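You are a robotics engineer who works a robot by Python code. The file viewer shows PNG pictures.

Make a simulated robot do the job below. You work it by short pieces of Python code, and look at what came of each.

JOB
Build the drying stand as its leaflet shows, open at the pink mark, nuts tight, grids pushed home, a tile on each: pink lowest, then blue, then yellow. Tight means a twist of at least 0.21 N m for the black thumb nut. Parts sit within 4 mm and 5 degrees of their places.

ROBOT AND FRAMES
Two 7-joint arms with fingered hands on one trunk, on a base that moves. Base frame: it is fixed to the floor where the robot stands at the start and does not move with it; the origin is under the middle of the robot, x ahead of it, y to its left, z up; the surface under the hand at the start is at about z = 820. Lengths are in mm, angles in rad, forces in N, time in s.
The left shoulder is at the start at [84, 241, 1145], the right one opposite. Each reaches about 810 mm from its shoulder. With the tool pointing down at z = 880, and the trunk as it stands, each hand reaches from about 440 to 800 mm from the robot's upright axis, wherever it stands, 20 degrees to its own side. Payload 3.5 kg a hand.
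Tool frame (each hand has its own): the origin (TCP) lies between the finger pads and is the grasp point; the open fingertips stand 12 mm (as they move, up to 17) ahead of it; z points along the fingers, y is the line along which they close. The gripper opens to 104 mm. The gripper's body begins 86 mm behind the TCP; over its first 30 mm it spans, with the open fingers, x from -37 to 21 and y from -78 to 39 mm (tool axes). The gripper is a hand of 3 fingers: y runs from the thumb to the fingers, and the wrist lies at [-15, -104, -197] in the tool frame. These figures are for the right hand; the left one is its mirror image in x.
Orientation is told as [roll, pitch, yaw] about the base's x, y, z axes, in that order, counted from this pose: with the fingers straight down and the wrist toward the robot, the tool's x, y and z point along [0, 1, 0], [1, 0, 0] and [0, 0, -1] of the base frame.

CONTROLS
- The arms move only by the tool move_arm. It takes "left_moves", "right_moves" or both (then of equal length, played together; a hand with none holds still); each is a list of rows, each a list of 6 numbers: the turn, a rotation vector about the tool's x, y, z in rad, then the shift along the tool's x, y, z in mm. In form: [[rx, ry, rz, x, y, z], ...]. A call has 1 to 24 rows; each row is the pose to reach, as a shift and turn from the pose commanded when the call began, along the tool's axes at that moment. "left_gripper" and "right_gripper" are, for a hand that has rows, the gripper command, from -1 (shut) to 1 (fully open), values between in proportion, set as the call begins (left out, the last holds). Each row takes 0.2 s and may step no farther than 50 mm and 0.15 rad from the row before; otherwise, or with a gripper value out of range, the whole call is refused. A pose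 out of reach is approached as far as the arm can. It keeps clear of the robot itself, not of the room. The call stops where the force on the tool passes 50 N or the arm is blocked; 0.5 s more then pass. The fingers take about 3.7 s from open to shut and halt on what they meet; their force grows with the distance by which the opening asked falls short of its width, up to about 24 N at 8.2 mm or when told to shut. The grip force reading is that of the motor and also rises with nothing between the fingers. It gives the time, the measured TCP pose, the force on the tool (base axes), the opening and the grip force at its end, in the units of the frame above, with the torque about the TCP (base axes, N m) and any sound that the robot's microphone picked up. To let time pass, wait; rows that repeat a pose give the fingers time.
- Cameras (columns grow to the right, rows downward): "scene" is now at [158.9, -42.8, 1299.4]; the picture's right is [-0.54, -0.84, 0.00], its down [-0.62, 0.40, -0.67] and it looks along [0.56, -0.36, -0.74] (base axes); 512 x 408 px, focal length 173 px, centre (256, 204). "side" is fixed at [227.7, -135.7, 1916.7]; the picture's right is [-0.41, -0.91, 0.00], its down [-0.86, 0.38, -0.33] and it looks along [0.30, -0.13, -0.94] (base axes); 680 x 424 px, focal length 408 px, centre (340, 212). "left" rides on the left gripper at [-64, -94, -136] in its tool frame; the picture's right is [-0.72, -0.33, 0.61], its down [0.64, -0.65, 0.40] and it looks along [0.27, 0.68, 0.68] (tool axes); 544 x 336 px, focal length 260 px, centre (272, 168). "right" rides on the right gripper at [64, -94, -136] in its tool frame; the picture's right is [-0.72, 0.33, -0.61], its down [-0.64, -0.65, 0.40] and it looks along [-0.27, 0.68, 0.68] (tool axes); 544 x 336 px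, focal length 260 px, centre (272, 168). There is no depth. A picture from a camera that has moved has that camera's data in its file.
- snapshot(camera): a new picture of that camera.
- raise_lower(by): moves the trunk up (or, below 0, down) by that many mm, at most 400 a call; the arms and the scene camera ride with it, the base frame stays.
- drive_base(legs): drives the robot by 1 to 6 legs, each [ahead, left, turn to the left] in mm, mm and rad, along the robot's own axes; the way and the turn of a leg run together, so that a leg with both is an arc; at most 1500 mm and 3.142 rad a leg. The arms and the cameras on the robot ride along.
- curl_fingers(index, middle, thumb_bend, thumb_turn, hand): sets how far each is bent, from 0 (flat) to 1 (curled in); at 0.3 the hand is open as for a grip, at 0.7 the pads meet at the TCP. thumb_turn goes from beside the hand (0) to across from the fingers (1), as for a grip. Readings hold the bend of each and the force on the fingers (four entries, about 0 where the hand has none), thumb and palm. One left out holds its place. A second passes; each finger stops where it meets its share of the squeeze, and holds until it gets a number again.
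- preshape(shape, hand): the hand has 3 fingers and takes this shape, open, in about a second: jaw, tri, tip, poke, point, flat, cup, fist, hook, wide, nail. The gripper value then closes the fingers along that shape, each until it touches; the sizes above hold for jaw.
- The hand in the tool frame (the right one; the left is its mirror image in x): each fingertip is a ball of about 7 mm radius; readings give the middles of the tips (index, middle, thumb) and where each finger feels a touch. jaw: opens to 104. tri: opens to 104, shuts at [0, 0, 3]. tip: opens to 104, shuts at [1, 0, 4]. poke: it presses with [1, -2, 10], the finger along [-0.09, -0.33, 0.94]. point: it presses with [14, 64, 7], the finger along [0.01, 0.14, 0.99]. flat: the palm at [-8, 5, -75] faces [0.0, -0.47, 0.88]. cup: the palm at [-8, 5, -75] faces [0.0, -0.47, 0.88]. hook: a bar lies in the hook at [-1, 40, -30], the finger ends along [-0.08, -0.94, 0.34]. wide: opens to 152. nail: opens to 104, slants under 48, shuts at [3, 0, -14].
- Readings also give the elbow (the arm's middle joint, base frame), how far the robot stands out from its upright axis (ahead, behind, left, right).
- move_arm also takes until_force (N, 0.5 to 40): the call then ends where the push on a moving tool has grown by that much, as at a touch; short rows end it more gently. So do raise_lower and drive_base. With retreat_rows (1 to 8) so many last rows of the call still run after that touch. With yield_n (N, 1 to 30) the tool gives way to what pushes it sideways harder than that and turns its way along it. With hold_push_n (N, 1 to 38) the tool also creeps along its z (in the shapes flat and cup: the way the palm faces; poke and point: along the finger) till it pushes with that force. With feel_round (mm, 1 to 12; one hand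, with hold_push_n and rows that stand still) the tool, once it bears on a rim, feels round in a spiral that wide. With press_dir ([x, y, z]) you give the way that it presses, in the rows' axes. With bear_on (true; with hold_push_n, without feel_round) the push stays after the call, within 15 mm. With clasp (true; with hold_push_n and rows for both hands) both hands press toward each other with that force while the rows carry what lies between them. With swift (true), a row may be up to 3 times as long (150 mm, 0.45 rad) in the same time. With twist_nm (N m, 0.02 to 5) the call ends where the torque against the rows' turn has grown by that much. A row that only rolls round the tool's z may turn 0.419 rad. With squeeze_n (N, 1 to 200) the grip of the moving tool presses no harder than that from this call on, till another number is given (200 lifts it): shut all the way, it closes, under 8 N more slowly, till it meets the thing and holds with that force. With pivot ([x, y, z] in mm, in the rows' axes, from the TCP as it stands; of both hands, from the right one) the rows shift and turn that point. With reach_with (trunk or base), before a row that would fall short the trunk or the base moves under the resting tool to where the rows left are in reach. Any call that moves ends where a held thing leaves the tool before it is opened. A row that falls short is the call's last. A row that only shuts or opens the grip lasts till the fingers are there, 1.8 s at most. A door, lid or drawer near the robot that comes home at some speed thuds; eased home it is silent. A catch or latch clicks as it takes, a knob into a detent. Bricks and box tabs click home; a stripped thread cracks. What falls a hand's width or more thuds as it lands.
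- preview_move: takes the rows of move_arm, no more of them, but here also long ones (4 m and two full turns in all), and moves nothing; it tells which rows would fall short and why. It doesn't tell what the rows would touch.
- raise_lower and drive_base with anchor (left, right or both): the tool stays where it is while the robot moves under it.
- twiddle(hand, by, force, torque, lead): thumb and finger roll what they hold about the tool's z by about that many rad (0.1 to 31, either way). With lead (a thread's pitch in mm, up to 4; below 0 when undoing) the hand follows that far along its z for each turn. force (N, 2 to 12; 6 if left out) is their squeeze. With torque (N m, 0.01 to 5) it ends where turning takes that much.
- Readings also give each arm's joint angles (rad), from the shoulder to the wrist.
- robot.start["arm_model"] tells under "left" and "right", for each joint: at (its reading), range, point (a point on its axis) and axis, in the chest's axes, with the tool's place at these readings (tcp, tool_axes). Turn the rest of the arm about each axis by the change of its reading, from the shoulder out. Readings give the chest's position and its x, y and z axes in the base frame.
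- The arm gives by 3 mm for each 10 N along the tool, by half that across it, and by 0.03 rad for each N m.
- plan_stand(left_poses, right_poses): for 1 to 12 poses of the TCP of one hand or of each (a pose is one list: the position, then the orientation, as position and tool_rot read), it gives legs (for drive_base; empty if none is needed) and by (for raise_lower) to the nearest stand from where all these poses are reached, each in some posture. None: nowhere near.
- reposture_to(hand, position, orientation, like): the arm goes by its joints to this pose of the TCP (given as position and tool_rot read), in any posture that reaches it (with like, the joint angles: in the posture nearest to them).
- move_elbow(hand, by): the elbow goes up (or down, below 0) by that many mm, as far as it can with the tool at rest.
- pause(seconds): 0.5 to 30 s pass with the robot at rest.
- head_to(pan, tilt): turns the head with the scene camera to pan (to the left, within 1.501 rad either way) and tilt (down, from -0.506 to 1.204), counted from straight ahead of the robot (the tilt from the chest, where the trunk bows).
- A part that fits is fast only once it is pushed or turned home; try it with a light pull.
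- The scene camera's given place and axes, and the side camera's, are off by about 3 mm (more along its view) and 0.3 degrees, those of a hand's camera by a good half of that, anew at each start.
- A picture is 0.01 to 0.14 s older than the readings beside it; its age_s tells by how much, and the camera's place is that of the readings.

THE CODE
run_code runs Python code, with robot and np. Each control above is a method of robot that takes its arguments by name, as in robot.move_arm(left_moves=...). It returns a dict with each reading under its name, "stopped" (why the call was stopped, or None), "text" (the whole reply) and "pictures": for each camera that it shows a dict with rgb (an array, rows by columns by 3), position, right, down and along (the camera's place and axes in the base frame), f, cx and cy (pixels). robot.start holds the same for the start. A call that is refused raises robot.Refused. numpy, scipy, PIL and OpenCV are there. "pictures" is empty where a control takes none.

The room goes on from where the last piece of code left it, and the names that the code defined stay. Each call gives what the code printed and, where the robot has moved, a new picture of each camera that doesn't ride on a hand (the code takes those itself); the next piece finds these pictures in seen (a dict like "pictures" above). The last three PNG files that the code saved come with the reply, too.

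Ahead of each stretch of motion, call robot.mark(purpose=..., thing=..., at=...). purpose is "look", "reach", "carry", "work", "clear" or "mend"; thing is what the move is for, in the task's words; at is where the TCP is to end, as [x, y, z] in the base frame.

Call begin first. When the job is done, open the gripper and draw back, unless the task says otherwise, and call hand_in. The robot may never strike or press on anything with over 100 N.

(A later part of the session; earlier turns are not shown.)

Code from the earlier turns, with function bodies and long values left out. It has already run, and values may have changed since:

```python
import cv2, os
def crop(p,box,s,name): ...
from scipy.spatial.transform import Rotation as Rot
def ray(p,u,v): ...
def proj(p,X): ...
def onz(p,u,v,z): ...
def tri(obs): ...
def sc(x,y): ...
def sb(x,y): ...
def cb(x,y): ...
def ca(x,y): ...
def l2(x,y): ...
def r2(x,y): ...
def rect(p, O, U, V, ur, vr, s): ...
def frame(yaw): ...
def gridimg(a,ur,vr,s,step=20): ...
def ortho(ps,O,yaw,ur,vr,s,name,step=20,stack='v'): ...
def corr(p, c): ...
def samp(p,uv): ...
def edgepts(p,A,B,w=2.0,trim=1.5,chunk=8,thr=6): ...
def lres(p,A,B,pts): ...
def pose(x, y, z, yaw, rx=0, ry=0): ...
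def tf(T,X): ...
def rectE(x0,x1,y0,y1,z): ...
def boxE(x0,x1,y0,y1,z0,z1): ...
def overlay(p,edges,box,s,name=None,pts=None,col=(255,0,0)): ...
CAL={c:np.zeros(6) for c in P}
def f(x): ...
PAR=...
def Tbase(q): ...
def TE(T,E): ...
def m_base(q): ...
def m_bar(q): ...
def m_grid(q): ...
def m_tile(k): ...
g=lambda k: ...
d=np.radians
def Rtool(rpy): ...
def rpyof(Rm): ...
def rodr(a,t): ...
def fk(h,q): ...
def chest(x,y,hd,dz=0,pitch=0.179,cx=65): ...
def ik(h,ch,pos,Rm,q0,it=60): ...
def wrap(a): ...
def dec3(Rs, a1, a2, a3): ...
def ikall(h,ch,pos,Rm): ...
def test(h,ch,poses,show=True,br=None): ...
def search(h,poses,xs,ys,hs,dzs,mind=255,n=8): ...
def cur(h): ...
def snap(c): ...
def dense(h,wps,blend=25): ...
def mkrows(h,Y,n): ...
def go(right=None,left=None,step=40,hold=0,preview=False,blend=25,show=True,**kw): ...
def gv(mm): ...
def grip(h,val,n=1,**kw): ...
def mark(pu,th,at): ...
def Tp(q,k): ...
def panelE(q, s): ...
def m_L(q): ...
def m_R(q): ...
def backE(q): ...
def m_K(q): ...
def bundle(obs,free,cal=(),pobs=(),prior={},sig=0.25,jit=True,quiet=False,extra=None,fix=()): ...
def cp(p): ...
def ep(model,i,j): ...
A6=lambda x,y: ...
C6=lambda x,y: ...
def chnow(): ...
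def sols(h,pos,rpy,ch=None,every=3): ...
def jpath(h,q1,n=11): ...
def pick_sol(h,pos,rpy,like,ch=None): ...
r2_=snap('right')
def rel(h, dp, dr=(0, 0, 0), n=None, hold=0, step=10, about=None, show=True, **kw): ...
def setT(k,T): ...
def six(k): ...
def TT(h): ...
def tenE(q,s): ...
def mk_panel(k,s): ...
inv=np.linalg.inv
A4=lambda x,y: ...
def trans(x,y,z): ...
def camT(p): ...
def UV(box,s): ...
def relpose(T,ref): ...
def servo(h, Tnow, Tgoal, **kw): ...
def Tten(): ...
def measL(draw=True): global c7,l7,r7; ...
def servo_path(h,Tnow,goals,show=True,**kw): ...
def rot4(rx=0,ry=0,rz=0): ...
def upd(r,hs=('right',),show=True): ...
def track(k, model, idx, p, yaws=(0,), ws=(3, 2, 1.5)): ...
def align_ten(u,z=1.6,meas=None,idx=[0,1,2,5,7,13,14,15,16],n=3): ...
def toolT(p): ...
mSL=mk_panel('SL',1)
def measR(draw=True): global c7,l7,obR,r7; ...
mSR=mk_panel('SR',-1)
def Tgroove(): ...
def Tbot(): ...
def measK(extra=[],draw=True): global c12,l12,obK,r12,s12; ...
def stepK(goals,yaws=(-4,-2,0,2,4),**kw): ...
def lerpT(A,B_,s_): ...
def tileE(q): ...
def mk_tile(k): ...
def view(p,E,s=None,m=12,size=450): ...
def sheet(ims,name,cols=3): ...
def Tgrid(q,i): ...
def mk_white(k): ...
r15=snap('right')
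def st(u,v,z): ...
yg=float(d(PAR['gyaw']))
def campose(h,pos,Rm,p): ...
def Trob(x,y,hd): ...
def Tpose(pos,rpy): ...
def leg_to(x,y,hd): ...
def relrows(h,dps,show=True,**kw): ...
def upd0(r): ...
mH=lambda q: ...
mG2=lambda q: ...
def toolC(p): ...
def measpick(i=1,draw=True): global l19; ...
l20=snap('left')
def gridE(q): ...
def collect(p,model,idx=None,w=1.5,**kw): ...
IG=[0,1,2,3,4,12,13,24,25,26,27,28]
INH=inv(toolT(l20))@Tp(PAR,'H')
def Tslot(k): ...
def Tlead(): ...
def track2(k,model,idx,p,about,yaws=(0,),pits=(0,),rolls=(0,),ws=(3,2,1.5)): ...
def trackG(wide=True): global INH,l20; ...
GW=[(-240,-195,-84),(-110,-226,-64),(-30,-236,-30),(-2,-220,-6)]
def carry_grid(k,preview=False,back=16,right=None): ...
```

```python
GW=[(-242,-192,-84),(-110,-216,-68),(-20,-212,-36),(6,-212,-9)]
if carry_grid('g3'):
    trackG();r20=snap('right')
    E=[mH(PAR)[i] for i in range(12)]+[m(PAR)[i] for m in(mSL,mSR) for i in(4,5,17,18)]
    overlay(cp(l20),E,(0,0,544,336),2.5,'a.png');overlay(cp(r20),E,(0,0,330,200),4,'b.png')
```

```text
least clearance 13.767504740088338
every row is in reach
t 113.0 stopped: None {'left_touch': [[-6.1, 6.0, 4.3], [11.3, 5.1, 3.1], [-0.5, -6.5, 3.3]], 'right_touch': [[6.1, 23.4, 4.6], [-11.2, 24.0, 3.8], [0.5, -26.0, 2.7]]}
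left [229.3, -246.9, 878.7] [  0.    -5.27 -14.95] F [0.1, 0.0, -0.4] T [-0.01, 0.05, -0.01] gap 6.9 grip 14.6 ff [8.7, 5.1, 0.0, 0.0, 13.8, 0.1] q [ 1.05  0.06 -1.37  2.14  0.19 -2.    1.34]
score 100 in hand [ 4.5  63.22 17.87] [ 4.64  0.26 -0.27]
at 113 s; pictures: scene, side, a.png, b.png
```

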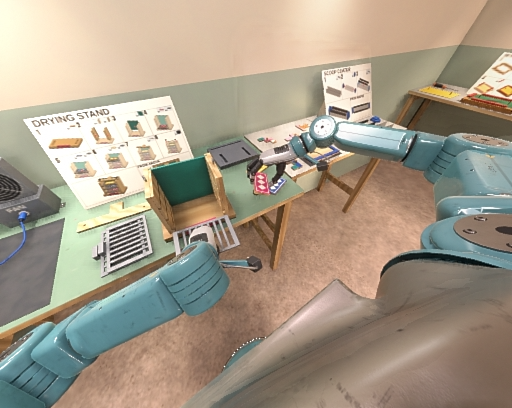

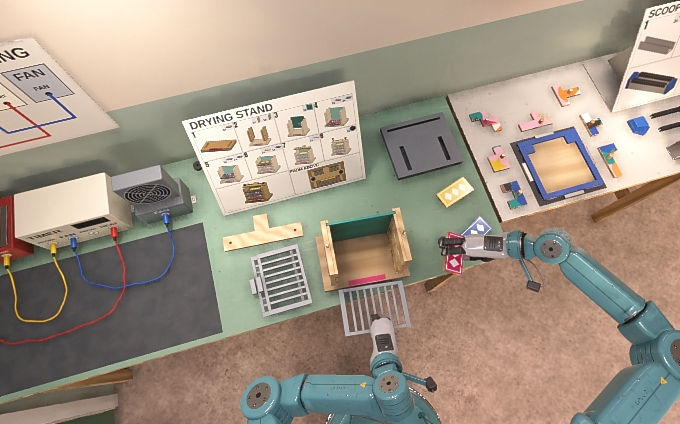

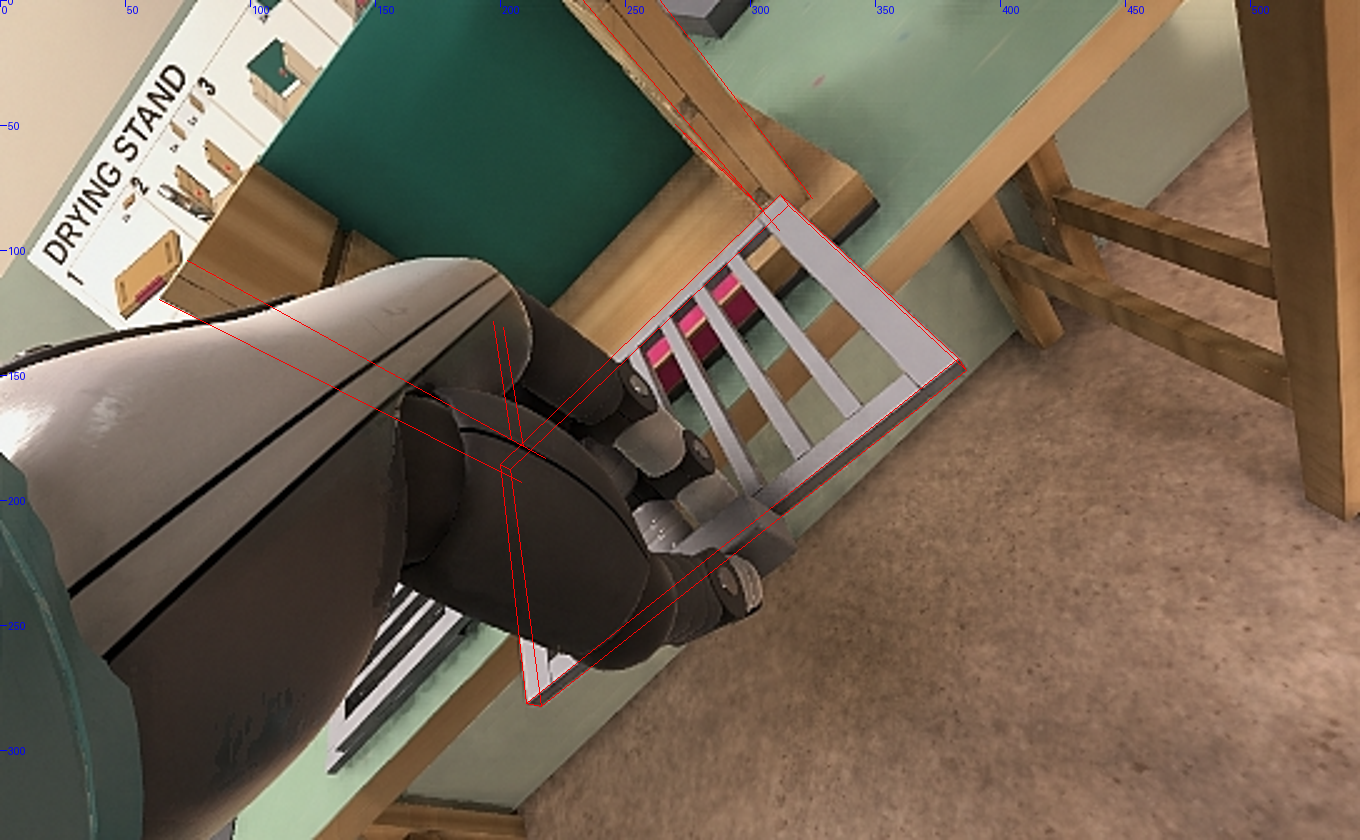

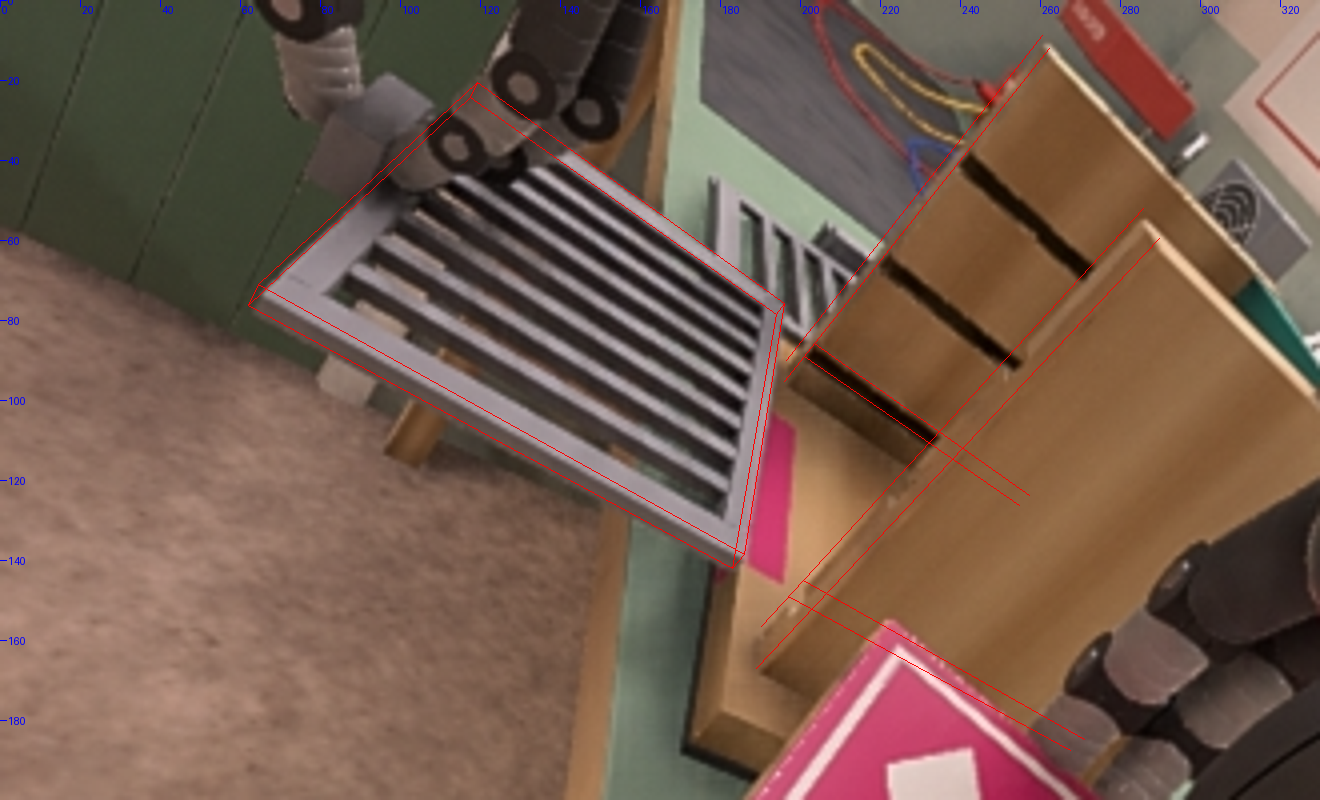

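```python
def mouths(q):
    E=[]
    for k,s_ in(('SL',1),('SR',-1)):
        for g_ in('g1','g2','g3'):
            z0,z1=-q[g_]+q['gh']/2,-q[g_]-q['gh']/2;f_=-q['pd']/2;c,i=6*s_,(6+q['ps'])*s_
            E+=TE(Tp(q,k),[((c,f_,z0),(i,f_,z0)),((c,f_,z1),(i,f_,z1)),((c,f_,z0),(c,f_,z1))])
    return E
def measG(k,extra=[],draw=True,cal=()):
    global l20,r20,s20,obG,INH
    l20=snap('left');r20=snap('right');s20=snap('side')
    for w in(3,2,1.5):
        v=min(w,2)
        obG=[collect(l20,mH,IG,w=v),collect(r20,mH,[5,2,3],w=w),collect(s20,mH,[0,1,2,3],w=v),
          collect(l20,mSR,[4],w=v),collect(l20,mSL,[1,2,0,13],w=v),collect(l20,m_base,[0,1],w=v),
          collect(r20,mSL,[4,1,13,14,15,16,17,18],w=v),collect(r20,mSR,[0,4,5],w=v),collect(r20,m_base,[0,1],w=v),collect(s20,mSL,[0,1,2,3],w=v),collect(s20,mSR,[0,2,3],w=v)]
        bundle(obG,six('H')+extra,quiet=True,prior={e:(PAR[e],0.5) for e in extra})
    Ts=Tslot(k);INH=inv(toolT(l20))@camT(corr(l20,CAL['left']))@inv(camT(cp(l20)))@Tp(PAR,'H')
    print('lead edge',relpose(Tlead(),Ts),'corners',[tf(inv(Ts)@Tlead(),[s_*83,0,0]) for s_ in(-1,1)],'J',l20['J'],r20['J'])
    if draw:
        E=[mH(PAR)[i] for i in (1,2,3,5,10,11)]+mouths(PAR)
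        ims=[]
        for p,u in((l20,80),(r20,80),(r20,-80)):
            c=proj(cp(p),tf(Ts,[u,0,0])).astype(int);box=(int(c[0]-22),int(c[1]-22),int(c[0]+22),int(c[1]+22))
            ims+=[np.array(overlay(cp(p),E,box,10)),np.array(overlay(cp(p),[],box,10))]
        sheet(ims[::2]+ims[1::2],'a.png')
measG('g3')
```

```text
lead edge (array([  2.45, -19.21,   4.79]), array([ 0.72,  0.41, -0.94])) corners [array([-80.54, -17.86,   5.39]), array([ 85.43, -20.56,   4.18])] J [ 0.52  0.06 -0.67  0.04  0.02  0.12] [ 0.21 -1.08 -1.91  0.08 -0.03 -0.08]
at 113 s; pictures: a.png
```

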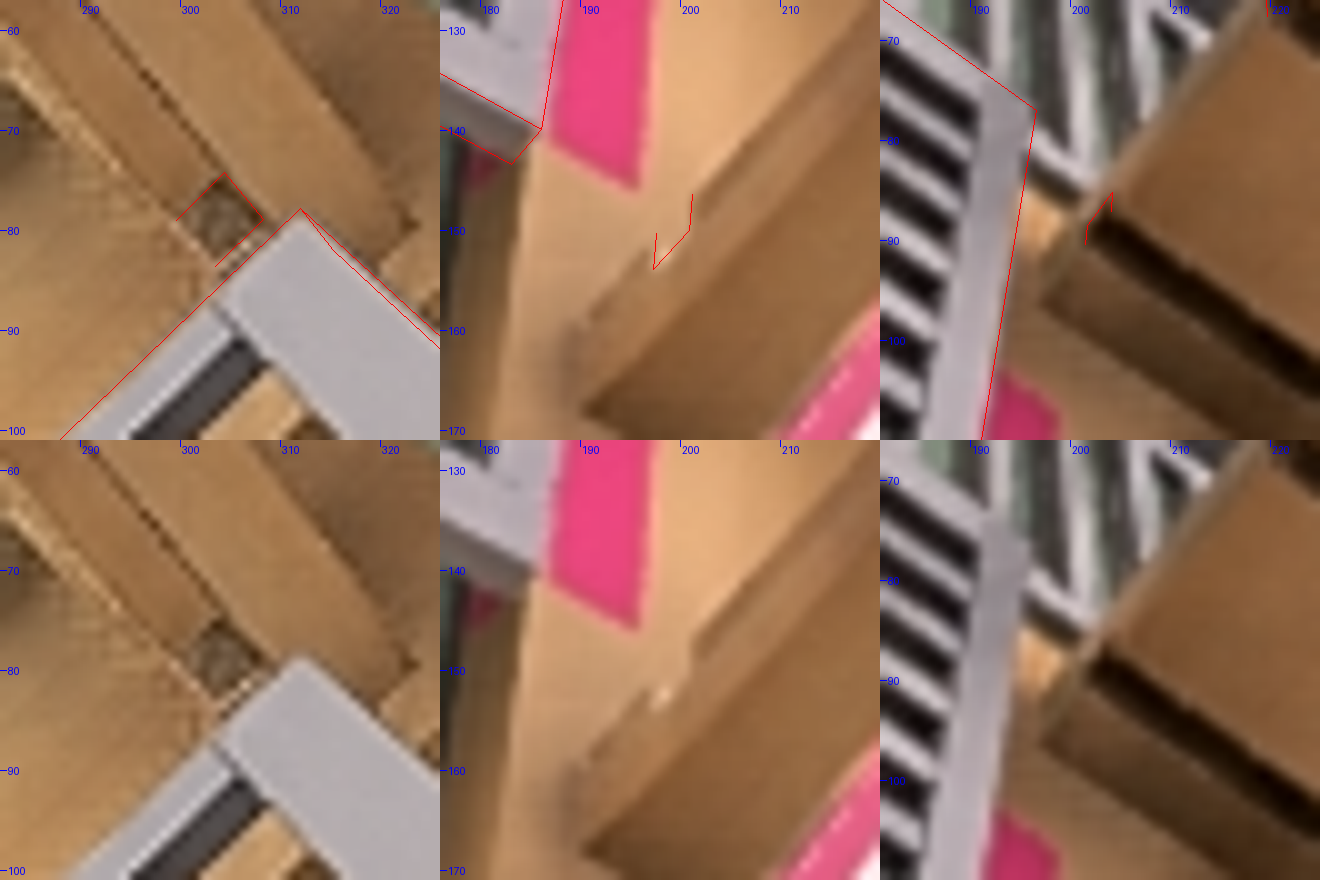

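```python
def stepG(k,goals,wide=False,**kw):
    Ts=Tslot(k)
    r=servo_path('left',Tlead(),[Ts@g for g in goals],**kw)
    trackG(wide);measG(k);return r
g0=inv(Tslot('g3'))@Tlead();g1=trans(0,-3,0)
stepG('g3',[lerpT(g0,g1,s_) for s_ in(.35,.75,1)]);
```

```text
t 113.9 stopped: None {'left_touch': [[-5.6, 5.9, 4.2], [11.5, 5.1, 3.5], [0.4, -6.8, 3.4]], 'right_touch': [[6.0, 23.5, 4.5], [-10.7, 24.1, 4.3], [1.0, -26.4, 2.4]]}
left [245.4, -249.2, 875.1] [ -0.4   -4.98 -13.98] F [0.3, -0.2, -0.8] T [0.01, 0.0, 0.0] gap 6.9 grip 15.1 ff [8.6, 5.1, 0.0, 0.0, 13.7, 0.0] q [ 1.05  0.06 -1.34  2.08  0.2  -1.95  1.32]
score 101 in hand [ 4.49 63.27 17.9 ] [ 4.61  0.29 -0.28]
lead edge (array([-0.98, -2.2 , -0.05]), array([0.32, 0.07, 0.17])) corners [array([-83.98,  -2.44,   0.05]), array([82.02, -1.96, -0.15])] J [ 0.06 -0.14 -0.45  0.03  0.01  0.06] [ 0.21 -1.05 -1.83  0.08 -0.03 -0.09]
at 114 s; pictures: scene, side, a.png
```

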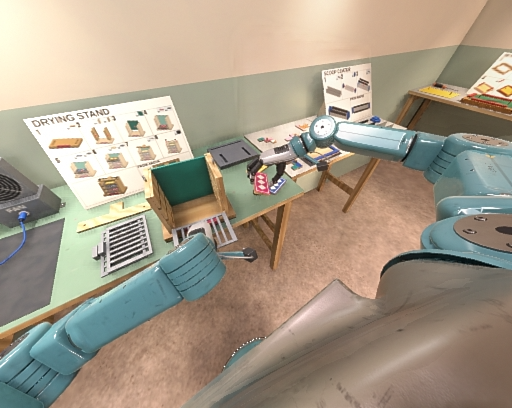

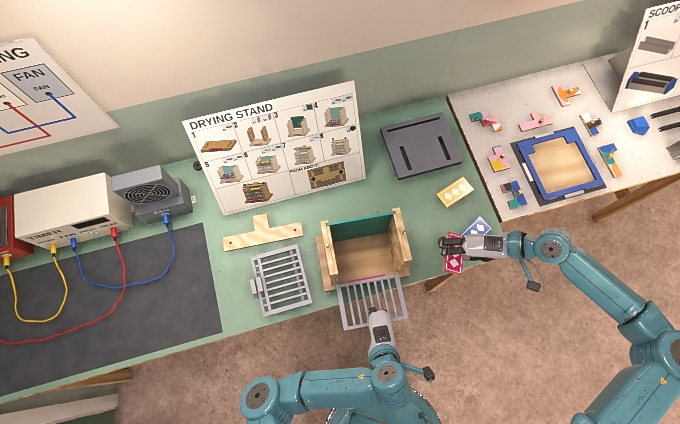

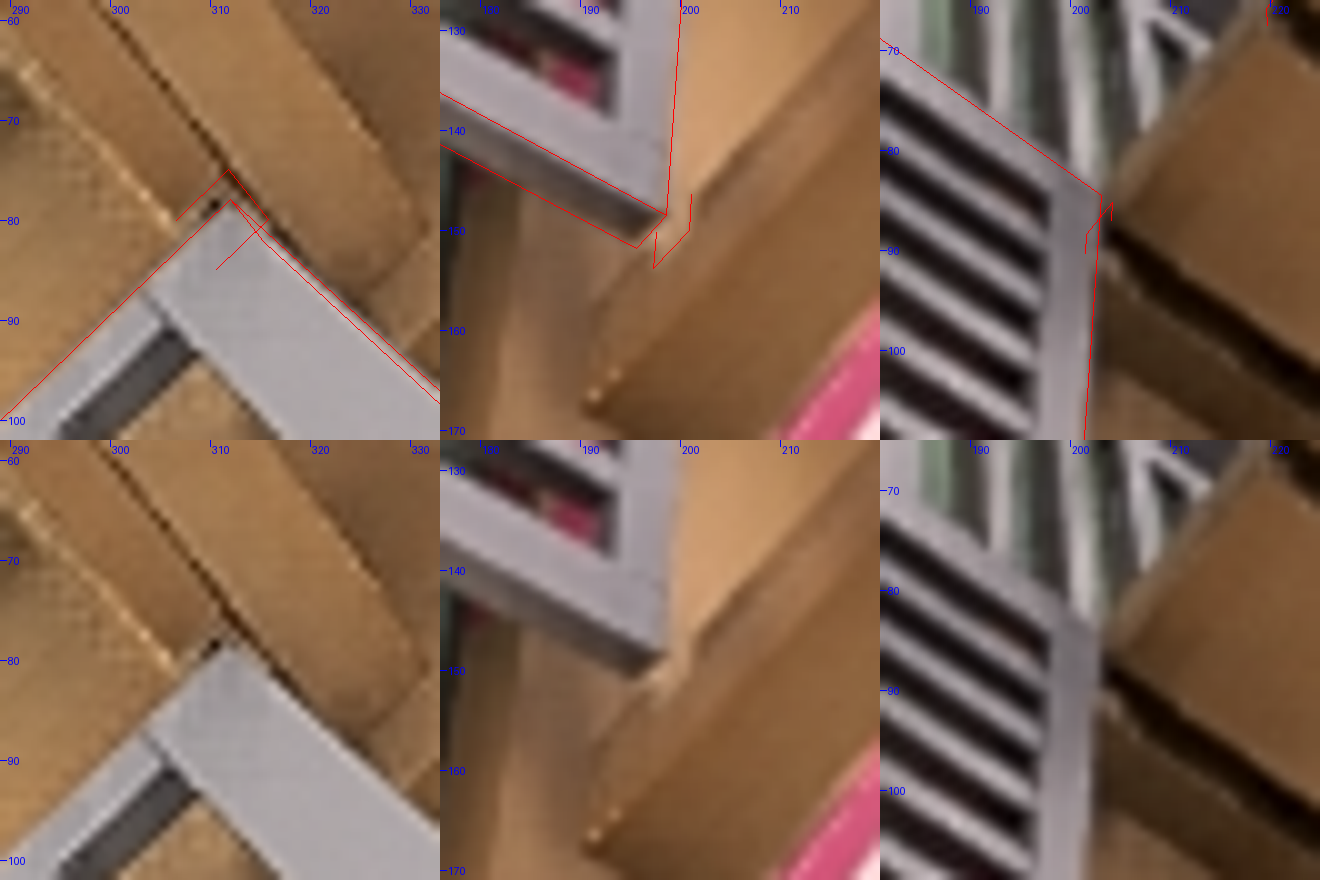

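```python
mark('work','lowest grid',st(0,-71,875))
stepG('g3',[trans(0,v,-0.1)@rot4(rx=0.3) for v in(-1.5,0,2,5,9,13)],until_force=2);
```

```text
t 115.4 stopped: None {'left_touch': [[-5.7, 5.3, 3.7], [10.5, 5.5, 4.4], [0.5, -8.9, 2.7]], 'right_touch': [[5.8, 24.0, 4.2], [-10.6, 24.0, 4.0], [-0.5, -26.0, 2.2]]}
left [262.1, -254.5, 876.4] [ -0.4   -4.98 -14.09] F [-0.7, -0.5, -1.3] T [0.0, 0.02, -0.03] gap 6.8 grip 15.2 ff [8.9, 5.5, 0.0, 0.0, 14.4, 0.0] q [ 1.07  0.06 -1.32  2.04  0.21 -1.91  1.3 ]
score 95 in hand [ 4.37 63.31 18.13] [ 4.77  0.18 -0.18]
lead edge (array([-0.28, 13.41,  0.38]), array([ 0.13, -0.13,  0.03])) corners [array([-83.28,  13.37,   0.19]), array([82.72, 13.46,  0.57])] J [-0.08  0.7  -0.79  0.   -0.1  -0.03] [ 0.29 -1.22 -1.7   0.07 -0.06 -0.04]
at 115 s; pictures: scene, side, a.png
```

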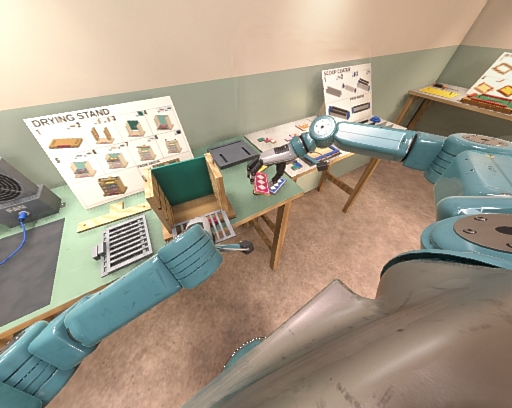

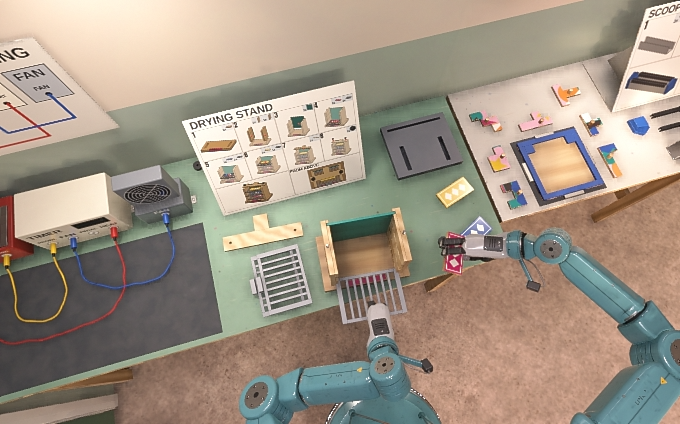

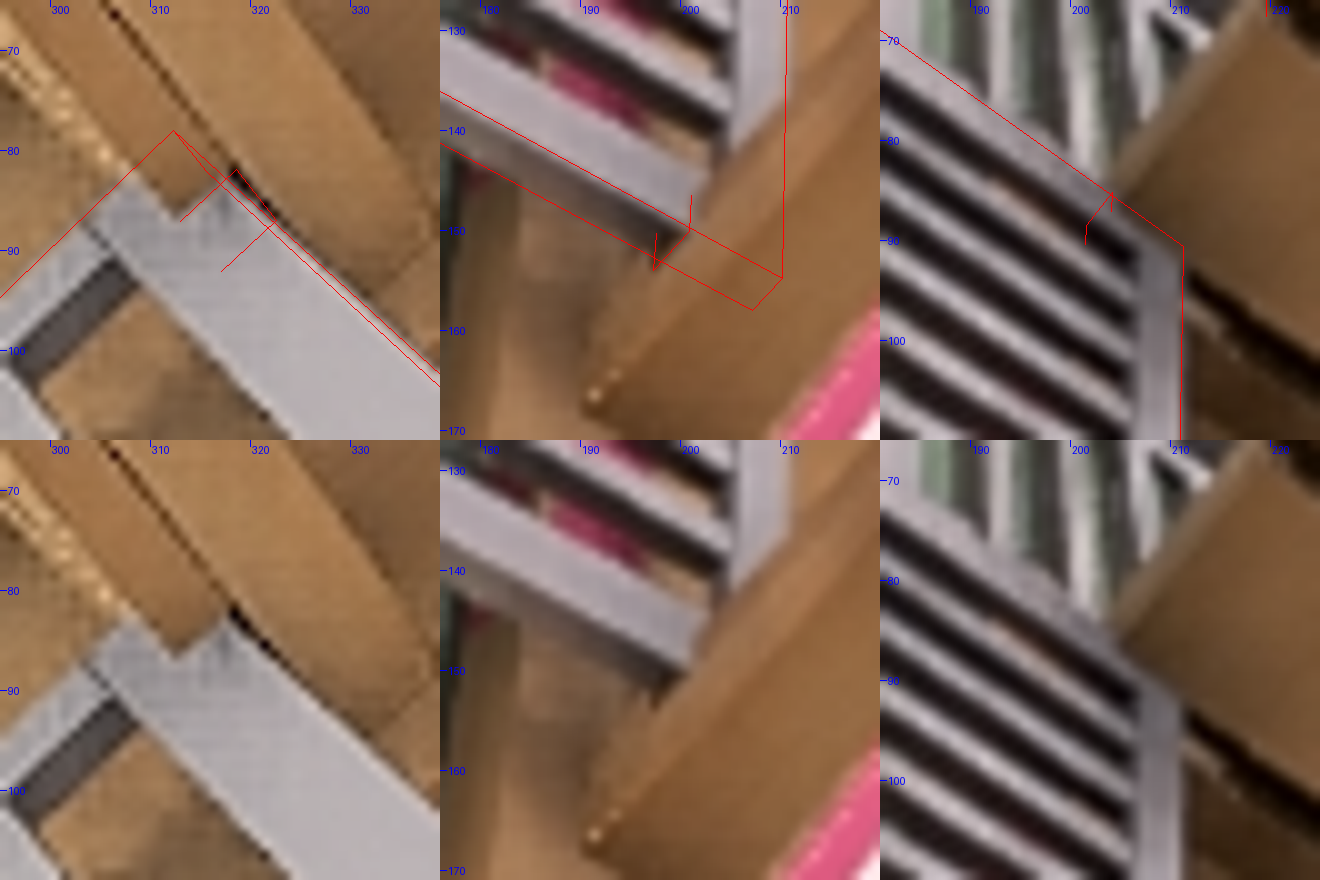

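```python
vs=list(np.linspace(13.4,108,10)[1:])+[112,115,118,121]
stepG('g3',[trans(0,v,0) for v in vs],until_force=4)
crop(l20,(0,0,544,336),2.5,'b.png');crop(r20,(100,0,380,220),4,'c.png')
```

```text
t 120.8 stopped: stopped in row 13 (left hand): the force on the tool changed by as much as was asked; the commanded pose now lies on the row's line, as far along as the tool got {'left_touch': [[-6.1, 4.2, 3.1], [11.3, 3.9, 3.0], [1.4, -8.9, 3.6]], 'right_touch': [[6.1, 24.0, 3.6], [-11.1, 24.1, 4.5], [0.2, -26.2, 2.8]]}
left [363.1, -280.0, 875.0] [ -0.4   -4.64 -13.98] F [-1.2, 0.8, -1.1] T [0.02, 0.08, 0.08] gap 6.8 grip 15.2 ff [9.1, 5.2, 0.1, 0.0, 15.5, 0.0] q [ 1.16  0.02 -1.22  1.65  0.29 -1.62  1.14]
score 87 in hand [ 5.46 64.59 20.13] [ 3.16  0.29 -0.55]
lead edge (array([ -0.34, 118.13,  -0.68]), array([ 1.04, -0.46,  0.44])) corners [array([-83.33, 117.5 ,  -1.36]), array([ 82.66, 118.76,  -0.01])] J [ 0.37  0.15  0.22 -0.08 -0.07  0.1 ] [-1.66 -0.68  1.46  0.18 -0.02  0.07]
at 121 s; pictures: scene, side, a.png, b.png, c.png
```

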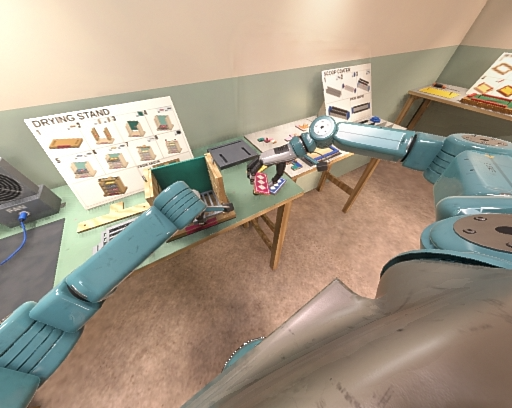

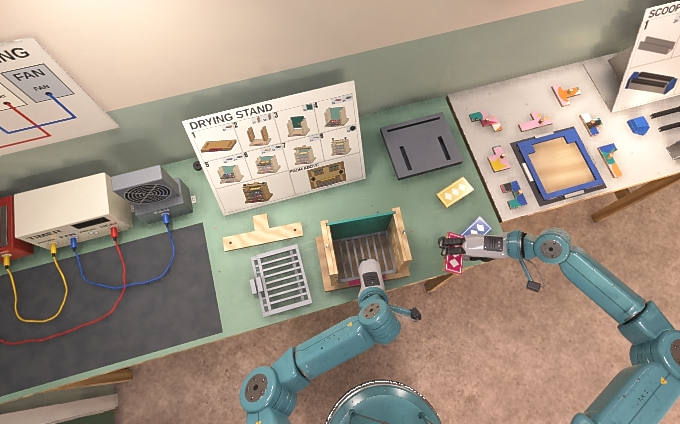

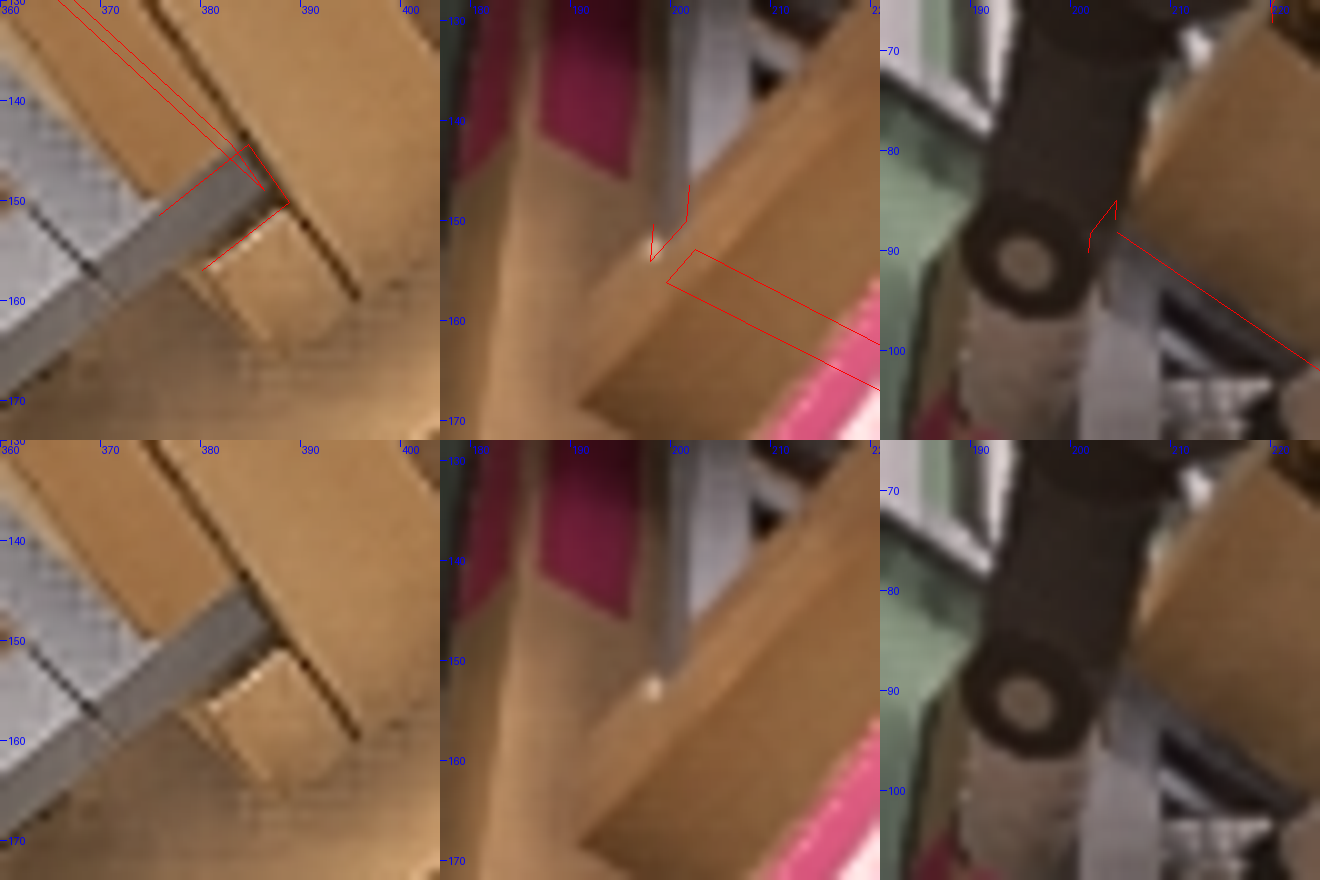

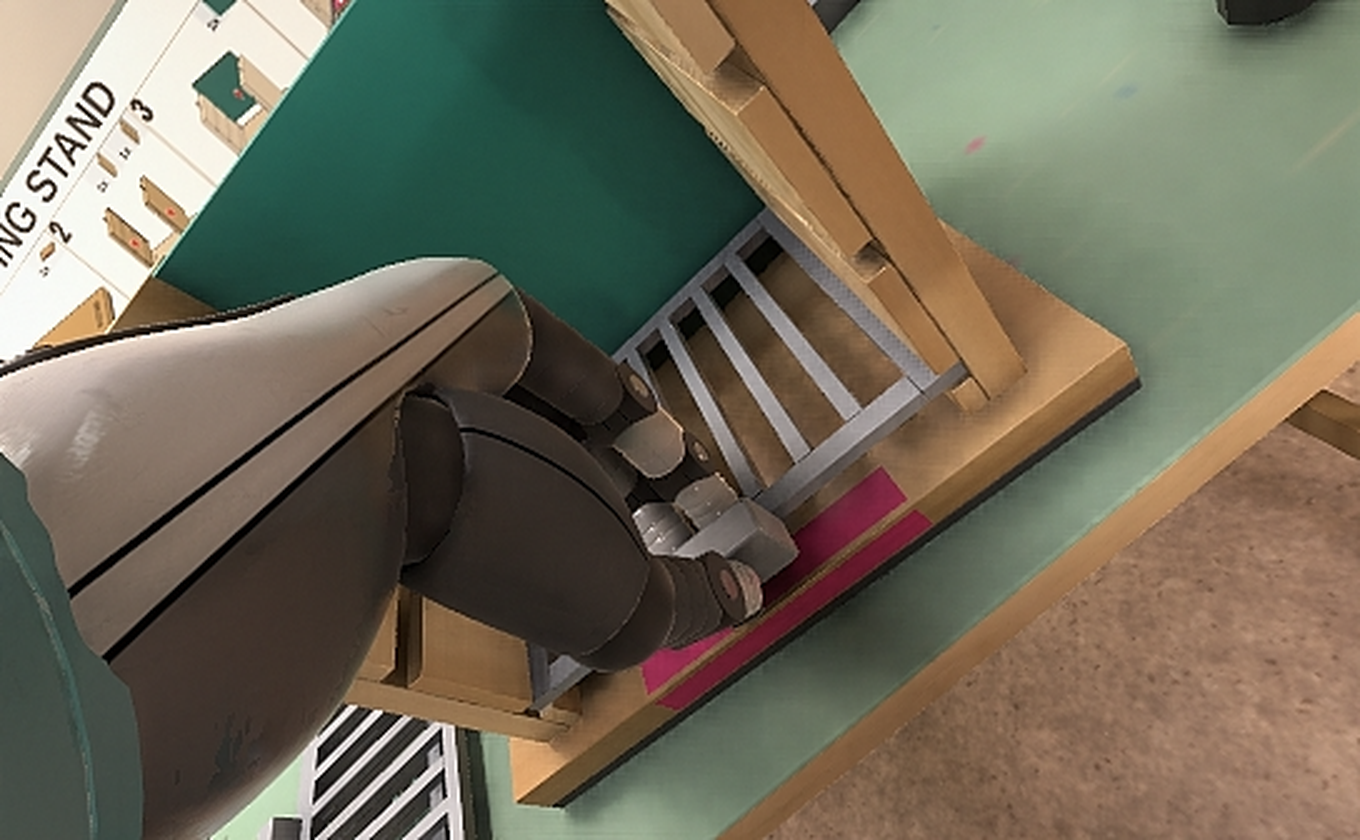

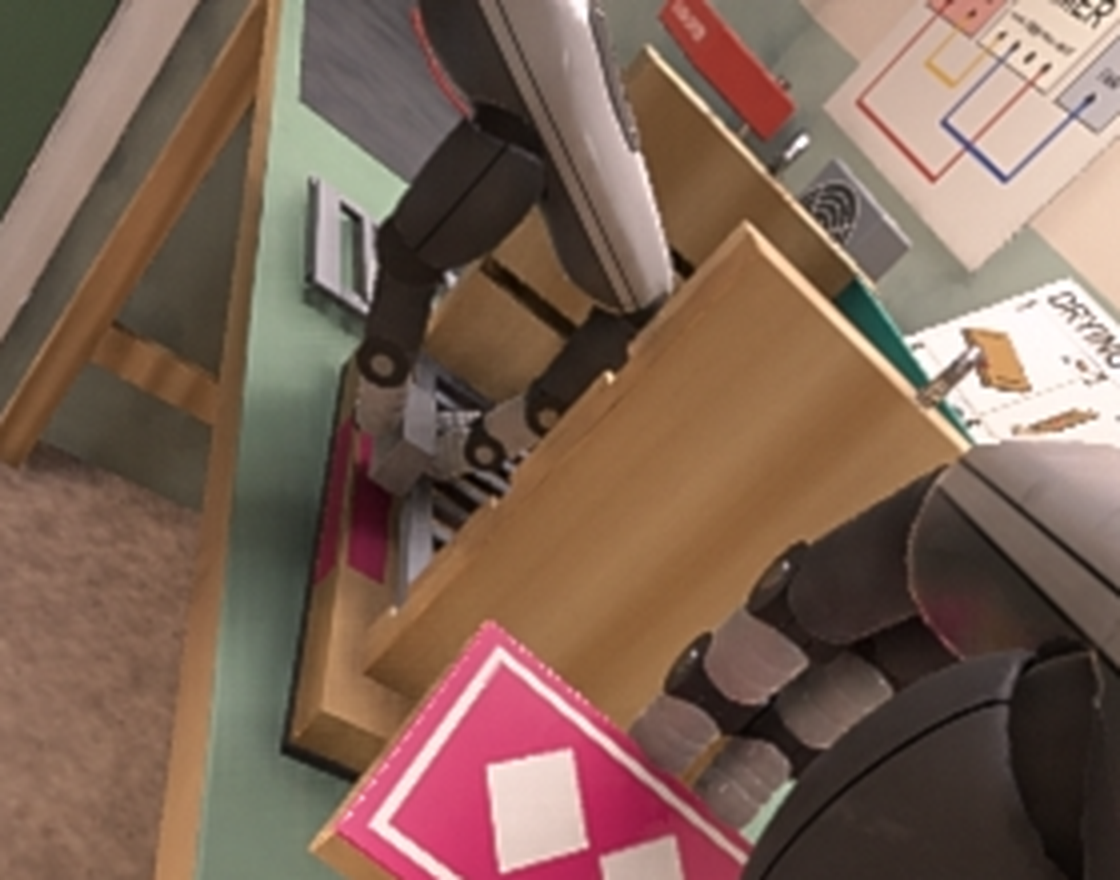

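```python
def onplane(p,uv,T,axis,val):
    o,dv=ray(p,*uv);Ti=inv(T);o=tf(Ti,o);dv=Ti[:3,:3]@dv;return o+dv*(val-o[axis])/dv[axis]
q=corr(r20,CAL['right']);TL=toolC(l20)
for nm,uv in(('PIP',(237,102)),('DIP',(221,113.5)),('thumb IP',(195,91))): print('left',nm,onplane(cp(r20),uv,TL,0,-14))
print('left knuckle outer',onplane(cp(r20),(100+670/4,285/4),TL,0,-5))
for x in(13,15,17):
    print(x,'right PIP',onplane(q,(100+775/4,575/4),toolT(r20),0,x),'DIP',onplane(q,(100+687/4,663/4),toolT(r20),0,x))
q0=corr(r2_,CAL['right'])
print('open PIP',onplane(q0,(740/2.5,355/2.5),toolT(r2_),0,15))
setT('T',toolT(r20)@inv(toolT(r15))@pose(PAR['px'],PAR['py'],PAR['tiz'],PAR['pyaw']))
PAR.update(wx=45.3,wy=20.3)
def tileE(q):
    E=boxE(-q['til']/2,q['til']/2,-q['tiw']/2,q['tiw']/2,0,-q['tit'])
    return E
mT=lambda q: TE(Tp(q,'T'),tileE(q))
r21=snap('right')
for w in(3,2,1.5): bundle([collect(r21,mT,[0,1,2,3,4],w=w)],six('T')+['tit'],jit=False,quiet=w>1.5,prior={'tit':(9.5,.5)})
INT=inv(toolT(r21))@Tp(PAR,'T');print(INT)
overlay(cp(r21),mT(PAR),(160,120,340,310),6,'a.png')
```

```text
left PIP [-14.    25.42 -34.24]
left DIP [-14.    17.62  -8.81]
left thumb IP [-14.   -24.35 -17.66]
left knuckle outer [ -5.    35.86 -86.38]
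13 right PIP [ 13.    51.03 -26.64] DIP [13.   38.6  -6.97]
15 right PIP [ 15.    45.24 -31.08] DIP [ 15.    33.3  -12.18]
17 right PIP [ 17.    39.45 -35.51] DIP [ 17.    28.01 -17.39]
open PIP [ 15.    45.55 -33.3 ]
Tx=325.40±0.44  Ty=-493.47±0.35  Tz=926.40±0.35  Tyaw=54.00±0.46  Trx=19.61±0.65  Try=-1.07±0.59  tit=9.50±0.33 | med 0.31 max 1.7
[[-1.   -0.02  0.02 -3.01]
 [-0.02  1.    0.   -0.7 ]
 [-0.02  0.   -1.    2.95]
 [ 0.    0.    0.    1.  ]]
at 121 s; pictures: a.png
```

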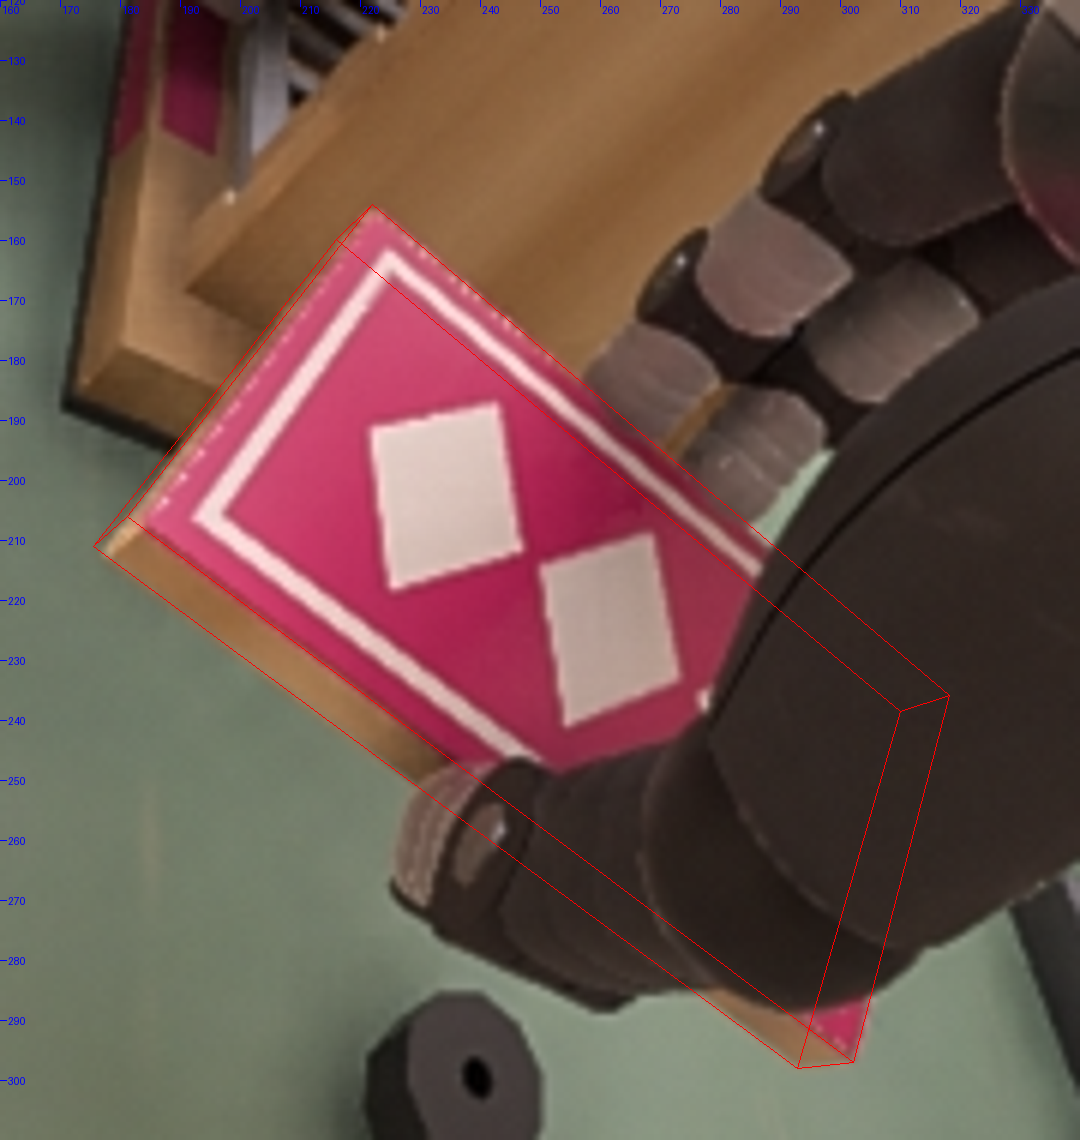

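```python
mark('clear','lowest grid',st(-20,-130,905))
grip('left',gv(22))
def tile_goal(k,dz=0,dv=0):
    zt=(PAR['SLz']+PAR['SRz'])/2-PAR[k]-PAR['gh']/2+PAR['gt']+PAR['tit']
    return pose(*st(0,-6.5+dv,zt+dz),PAR['byaw']-0.2)
p0,Rc=cur('left');Tg1=Tgrid(PAR,1);Rg=Rtool([0,0,yg]);P1=tf(Tg1,[1.5,-53,32])
LW=[(p0+[0,0,26],None),(st(-15,-150,915),None),(st(-150,-165,915),[0,0,d(-65)]),(st(-255,-110,905),Rg),(P1+[0,0,18],Rg),(P1,Rg)]
Tg=tile_goal('g3',14,-3)@inv(INT);q0,_=cur('right')
RW=[(q0+[10,-10,115],[0,-.15,d(35)]),(st(120,-60,1060),Tg[:3,:3]),(st(-3,-22,1060),None),(st(-3,-20,940),None),(Tg[:3,3],None)]
YL,YR=dense('left',LW,15),dense('right',RW,15)
for s_ in np.linspace(0,1,11):
    a_,b_=YL[int(s_*(len(YL)-1))],YR[int(s_*(len(YR)-1))];print(round(s_,1),tf(inv(Tbase(PAR)),a_[:3]).round(),tf(inv(Tbase(PAR)),b_[:3]).round())
go(left=LW,right=RW,preview=True,blend=15,step=28)
```

```text
t 122.3 stopped: None {'left_mean force': [-0.4, -0.07, -0.12], 'right_mean force': [0.14, -0.05, -0.49], 'right_touch': [[6.4, 23.5, 4.4], [-10.6, 24.4, 4.0], [0.2, -25.8, 3.2]]}
left [363.2, -279.8, 875.2] [ -0.23  -4.76 -14.09] F [-0.1, -0.9, 0.2] T [0.0, 0.01, -0.01] gap 21.6 grip 0.1 ff [0.0, 0.1, 0.0, 0.0, 0.1, 0.0] q [ 1.16  0.02 -1.22  1.65  0.29 -1.62  1.14]
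0.0 [  4. -67.  34.] [219. -57.  89.]
0.1 [  -6. -110.   67.] [223. -51. 150.]
0.2 [ -28. -151.   74.] [223. -46. 203.]
0.3 [ -60. -155.   74.] [196. -49. 208.]
0.4 [ -93. -159.   74.] [169. -53. 212.]
0.5 [-125. -162.   74.] [141. -57. 216.]
0.6 [-158. -161.   73.] [106. -56. 219.]
0.7 [-197. -140.   69.] [ 37. -34. 219.]
0.8 [-236. -120.   66.] [ -3. -22. 190.]
0.9 [-261.  -77.   54.] [ -3. -20. 119.]
1.0 [-270.  -26.   22.] [-3. -9. 48.]
24 every row is in reach
left fingertips at the last pose, as now bent (base frame): [[458.0, -40.0, 859.0], [475.0, -42.0, 859.0], [469.0, -4.0, 860.0]]
right fingertips at the last pose, as now bent (base frame): [[451.0, -287.0, 885.0], [447.0, -303.0, 885.0], [391.0, -280.0, 886.0]]
at 122 s; pictures: scene, side
```

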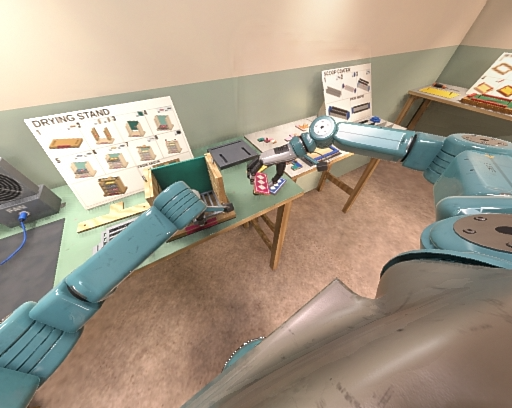

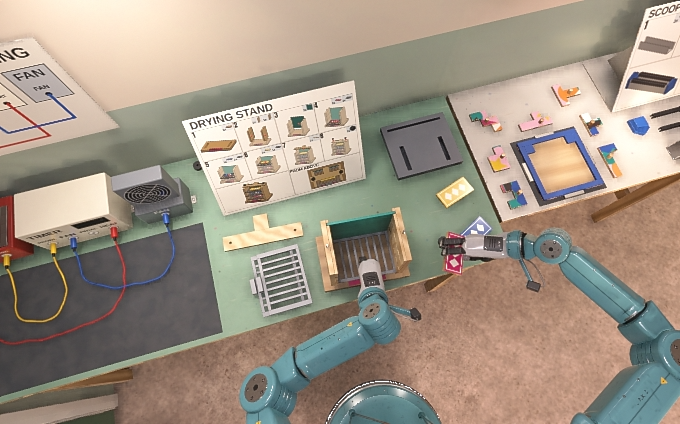

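```python
LW[0]=(p0+[0,0,40],None)
mark('carry','pink tile',(tile_goal('g3')@inv(INT))[:3,3])
go(left=LW,right=RW,blend=15,step=28)
def measT(k):
    global r22,INT
    r22=snap('right');s22=snap('side');setT('T',toolT(r22)@INT)
    for w in(3,2,1.5):
        bundle([collect(r22,mT,[0,2,3,4],w=w),collect(r22,mSL,[5,1,13,15],w=w),collect(r22,mSR,[5,13,15],w=w),collect(r22,mGI,[0,2,24,25,26,27,28,29,30],w=min(w,2.5)),collect(r22,m_base,[0],w=w)],six('T'),quiet=True,prior={kk:(PAR[kk],.7) for kk in six('T')[2:]})
    print('tile vs goal',relpose(Tp(PAR,'T'),tile_goal(k)),r22['J'])
    overlay(cp(r22),mT(PAR)[:4]+TE(tile_goal(k),tileE(PAR))[4:8]+mGI(PAR)[:4],(0,0,544,336),2.5,'a.png')
def gridin(k):
    setT('GI',Tslot(k)@trans(0,116.5-PAR['gd']/2,-PAR['gh']/2+PAR['gt']))
mGI=lambda q: TE(Tp(q,'GI')@np.diag([-1,1,1,1.]),gridE(q))
gridin('g3');measT('g3')
```

```text
t 127.5 stopped: None {'right_touch': [[6.6, 23.4, 4.7], [-10.7, 24.1, 4.2], [0.2, -26.1, 2.9]]}
right [422.1, -285.6, 890.3] [  1.2   -0.52 -12.83] F [-1.1, 1.0, -1.4] T [-0.05, -0.05, -0.01] gap 43.9 grip 10.3 ff [5.9, 5.6, 0.1, 0.1, 9.8, 0.0] q [ 1.52  0.43 -1.48  1.71  0.73 -1.46  1.43]
left [465.5, -23.6, 862.6] [ -0.17   0.06 -98.26] F [-0.7, -0.6, 0.0] T [-0.02, 0.01, -0.01] gap 21.4 grip 0.1 ff [0.0, 0.0, 0.0, 0.0, 0.0, 0.0] q [ 1.36  0.48 -1.03  0.93  1.71 -1.45 -1.3 ]
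tile vs goal (array([-0.36, -3.87, 16.32]), array([0.23, 0.41, 0.49])) [-0.35 -0.04 -1.61  0.15 -0.06  0.1 ]
at 128 s; pictures: scene, side, a.png
```

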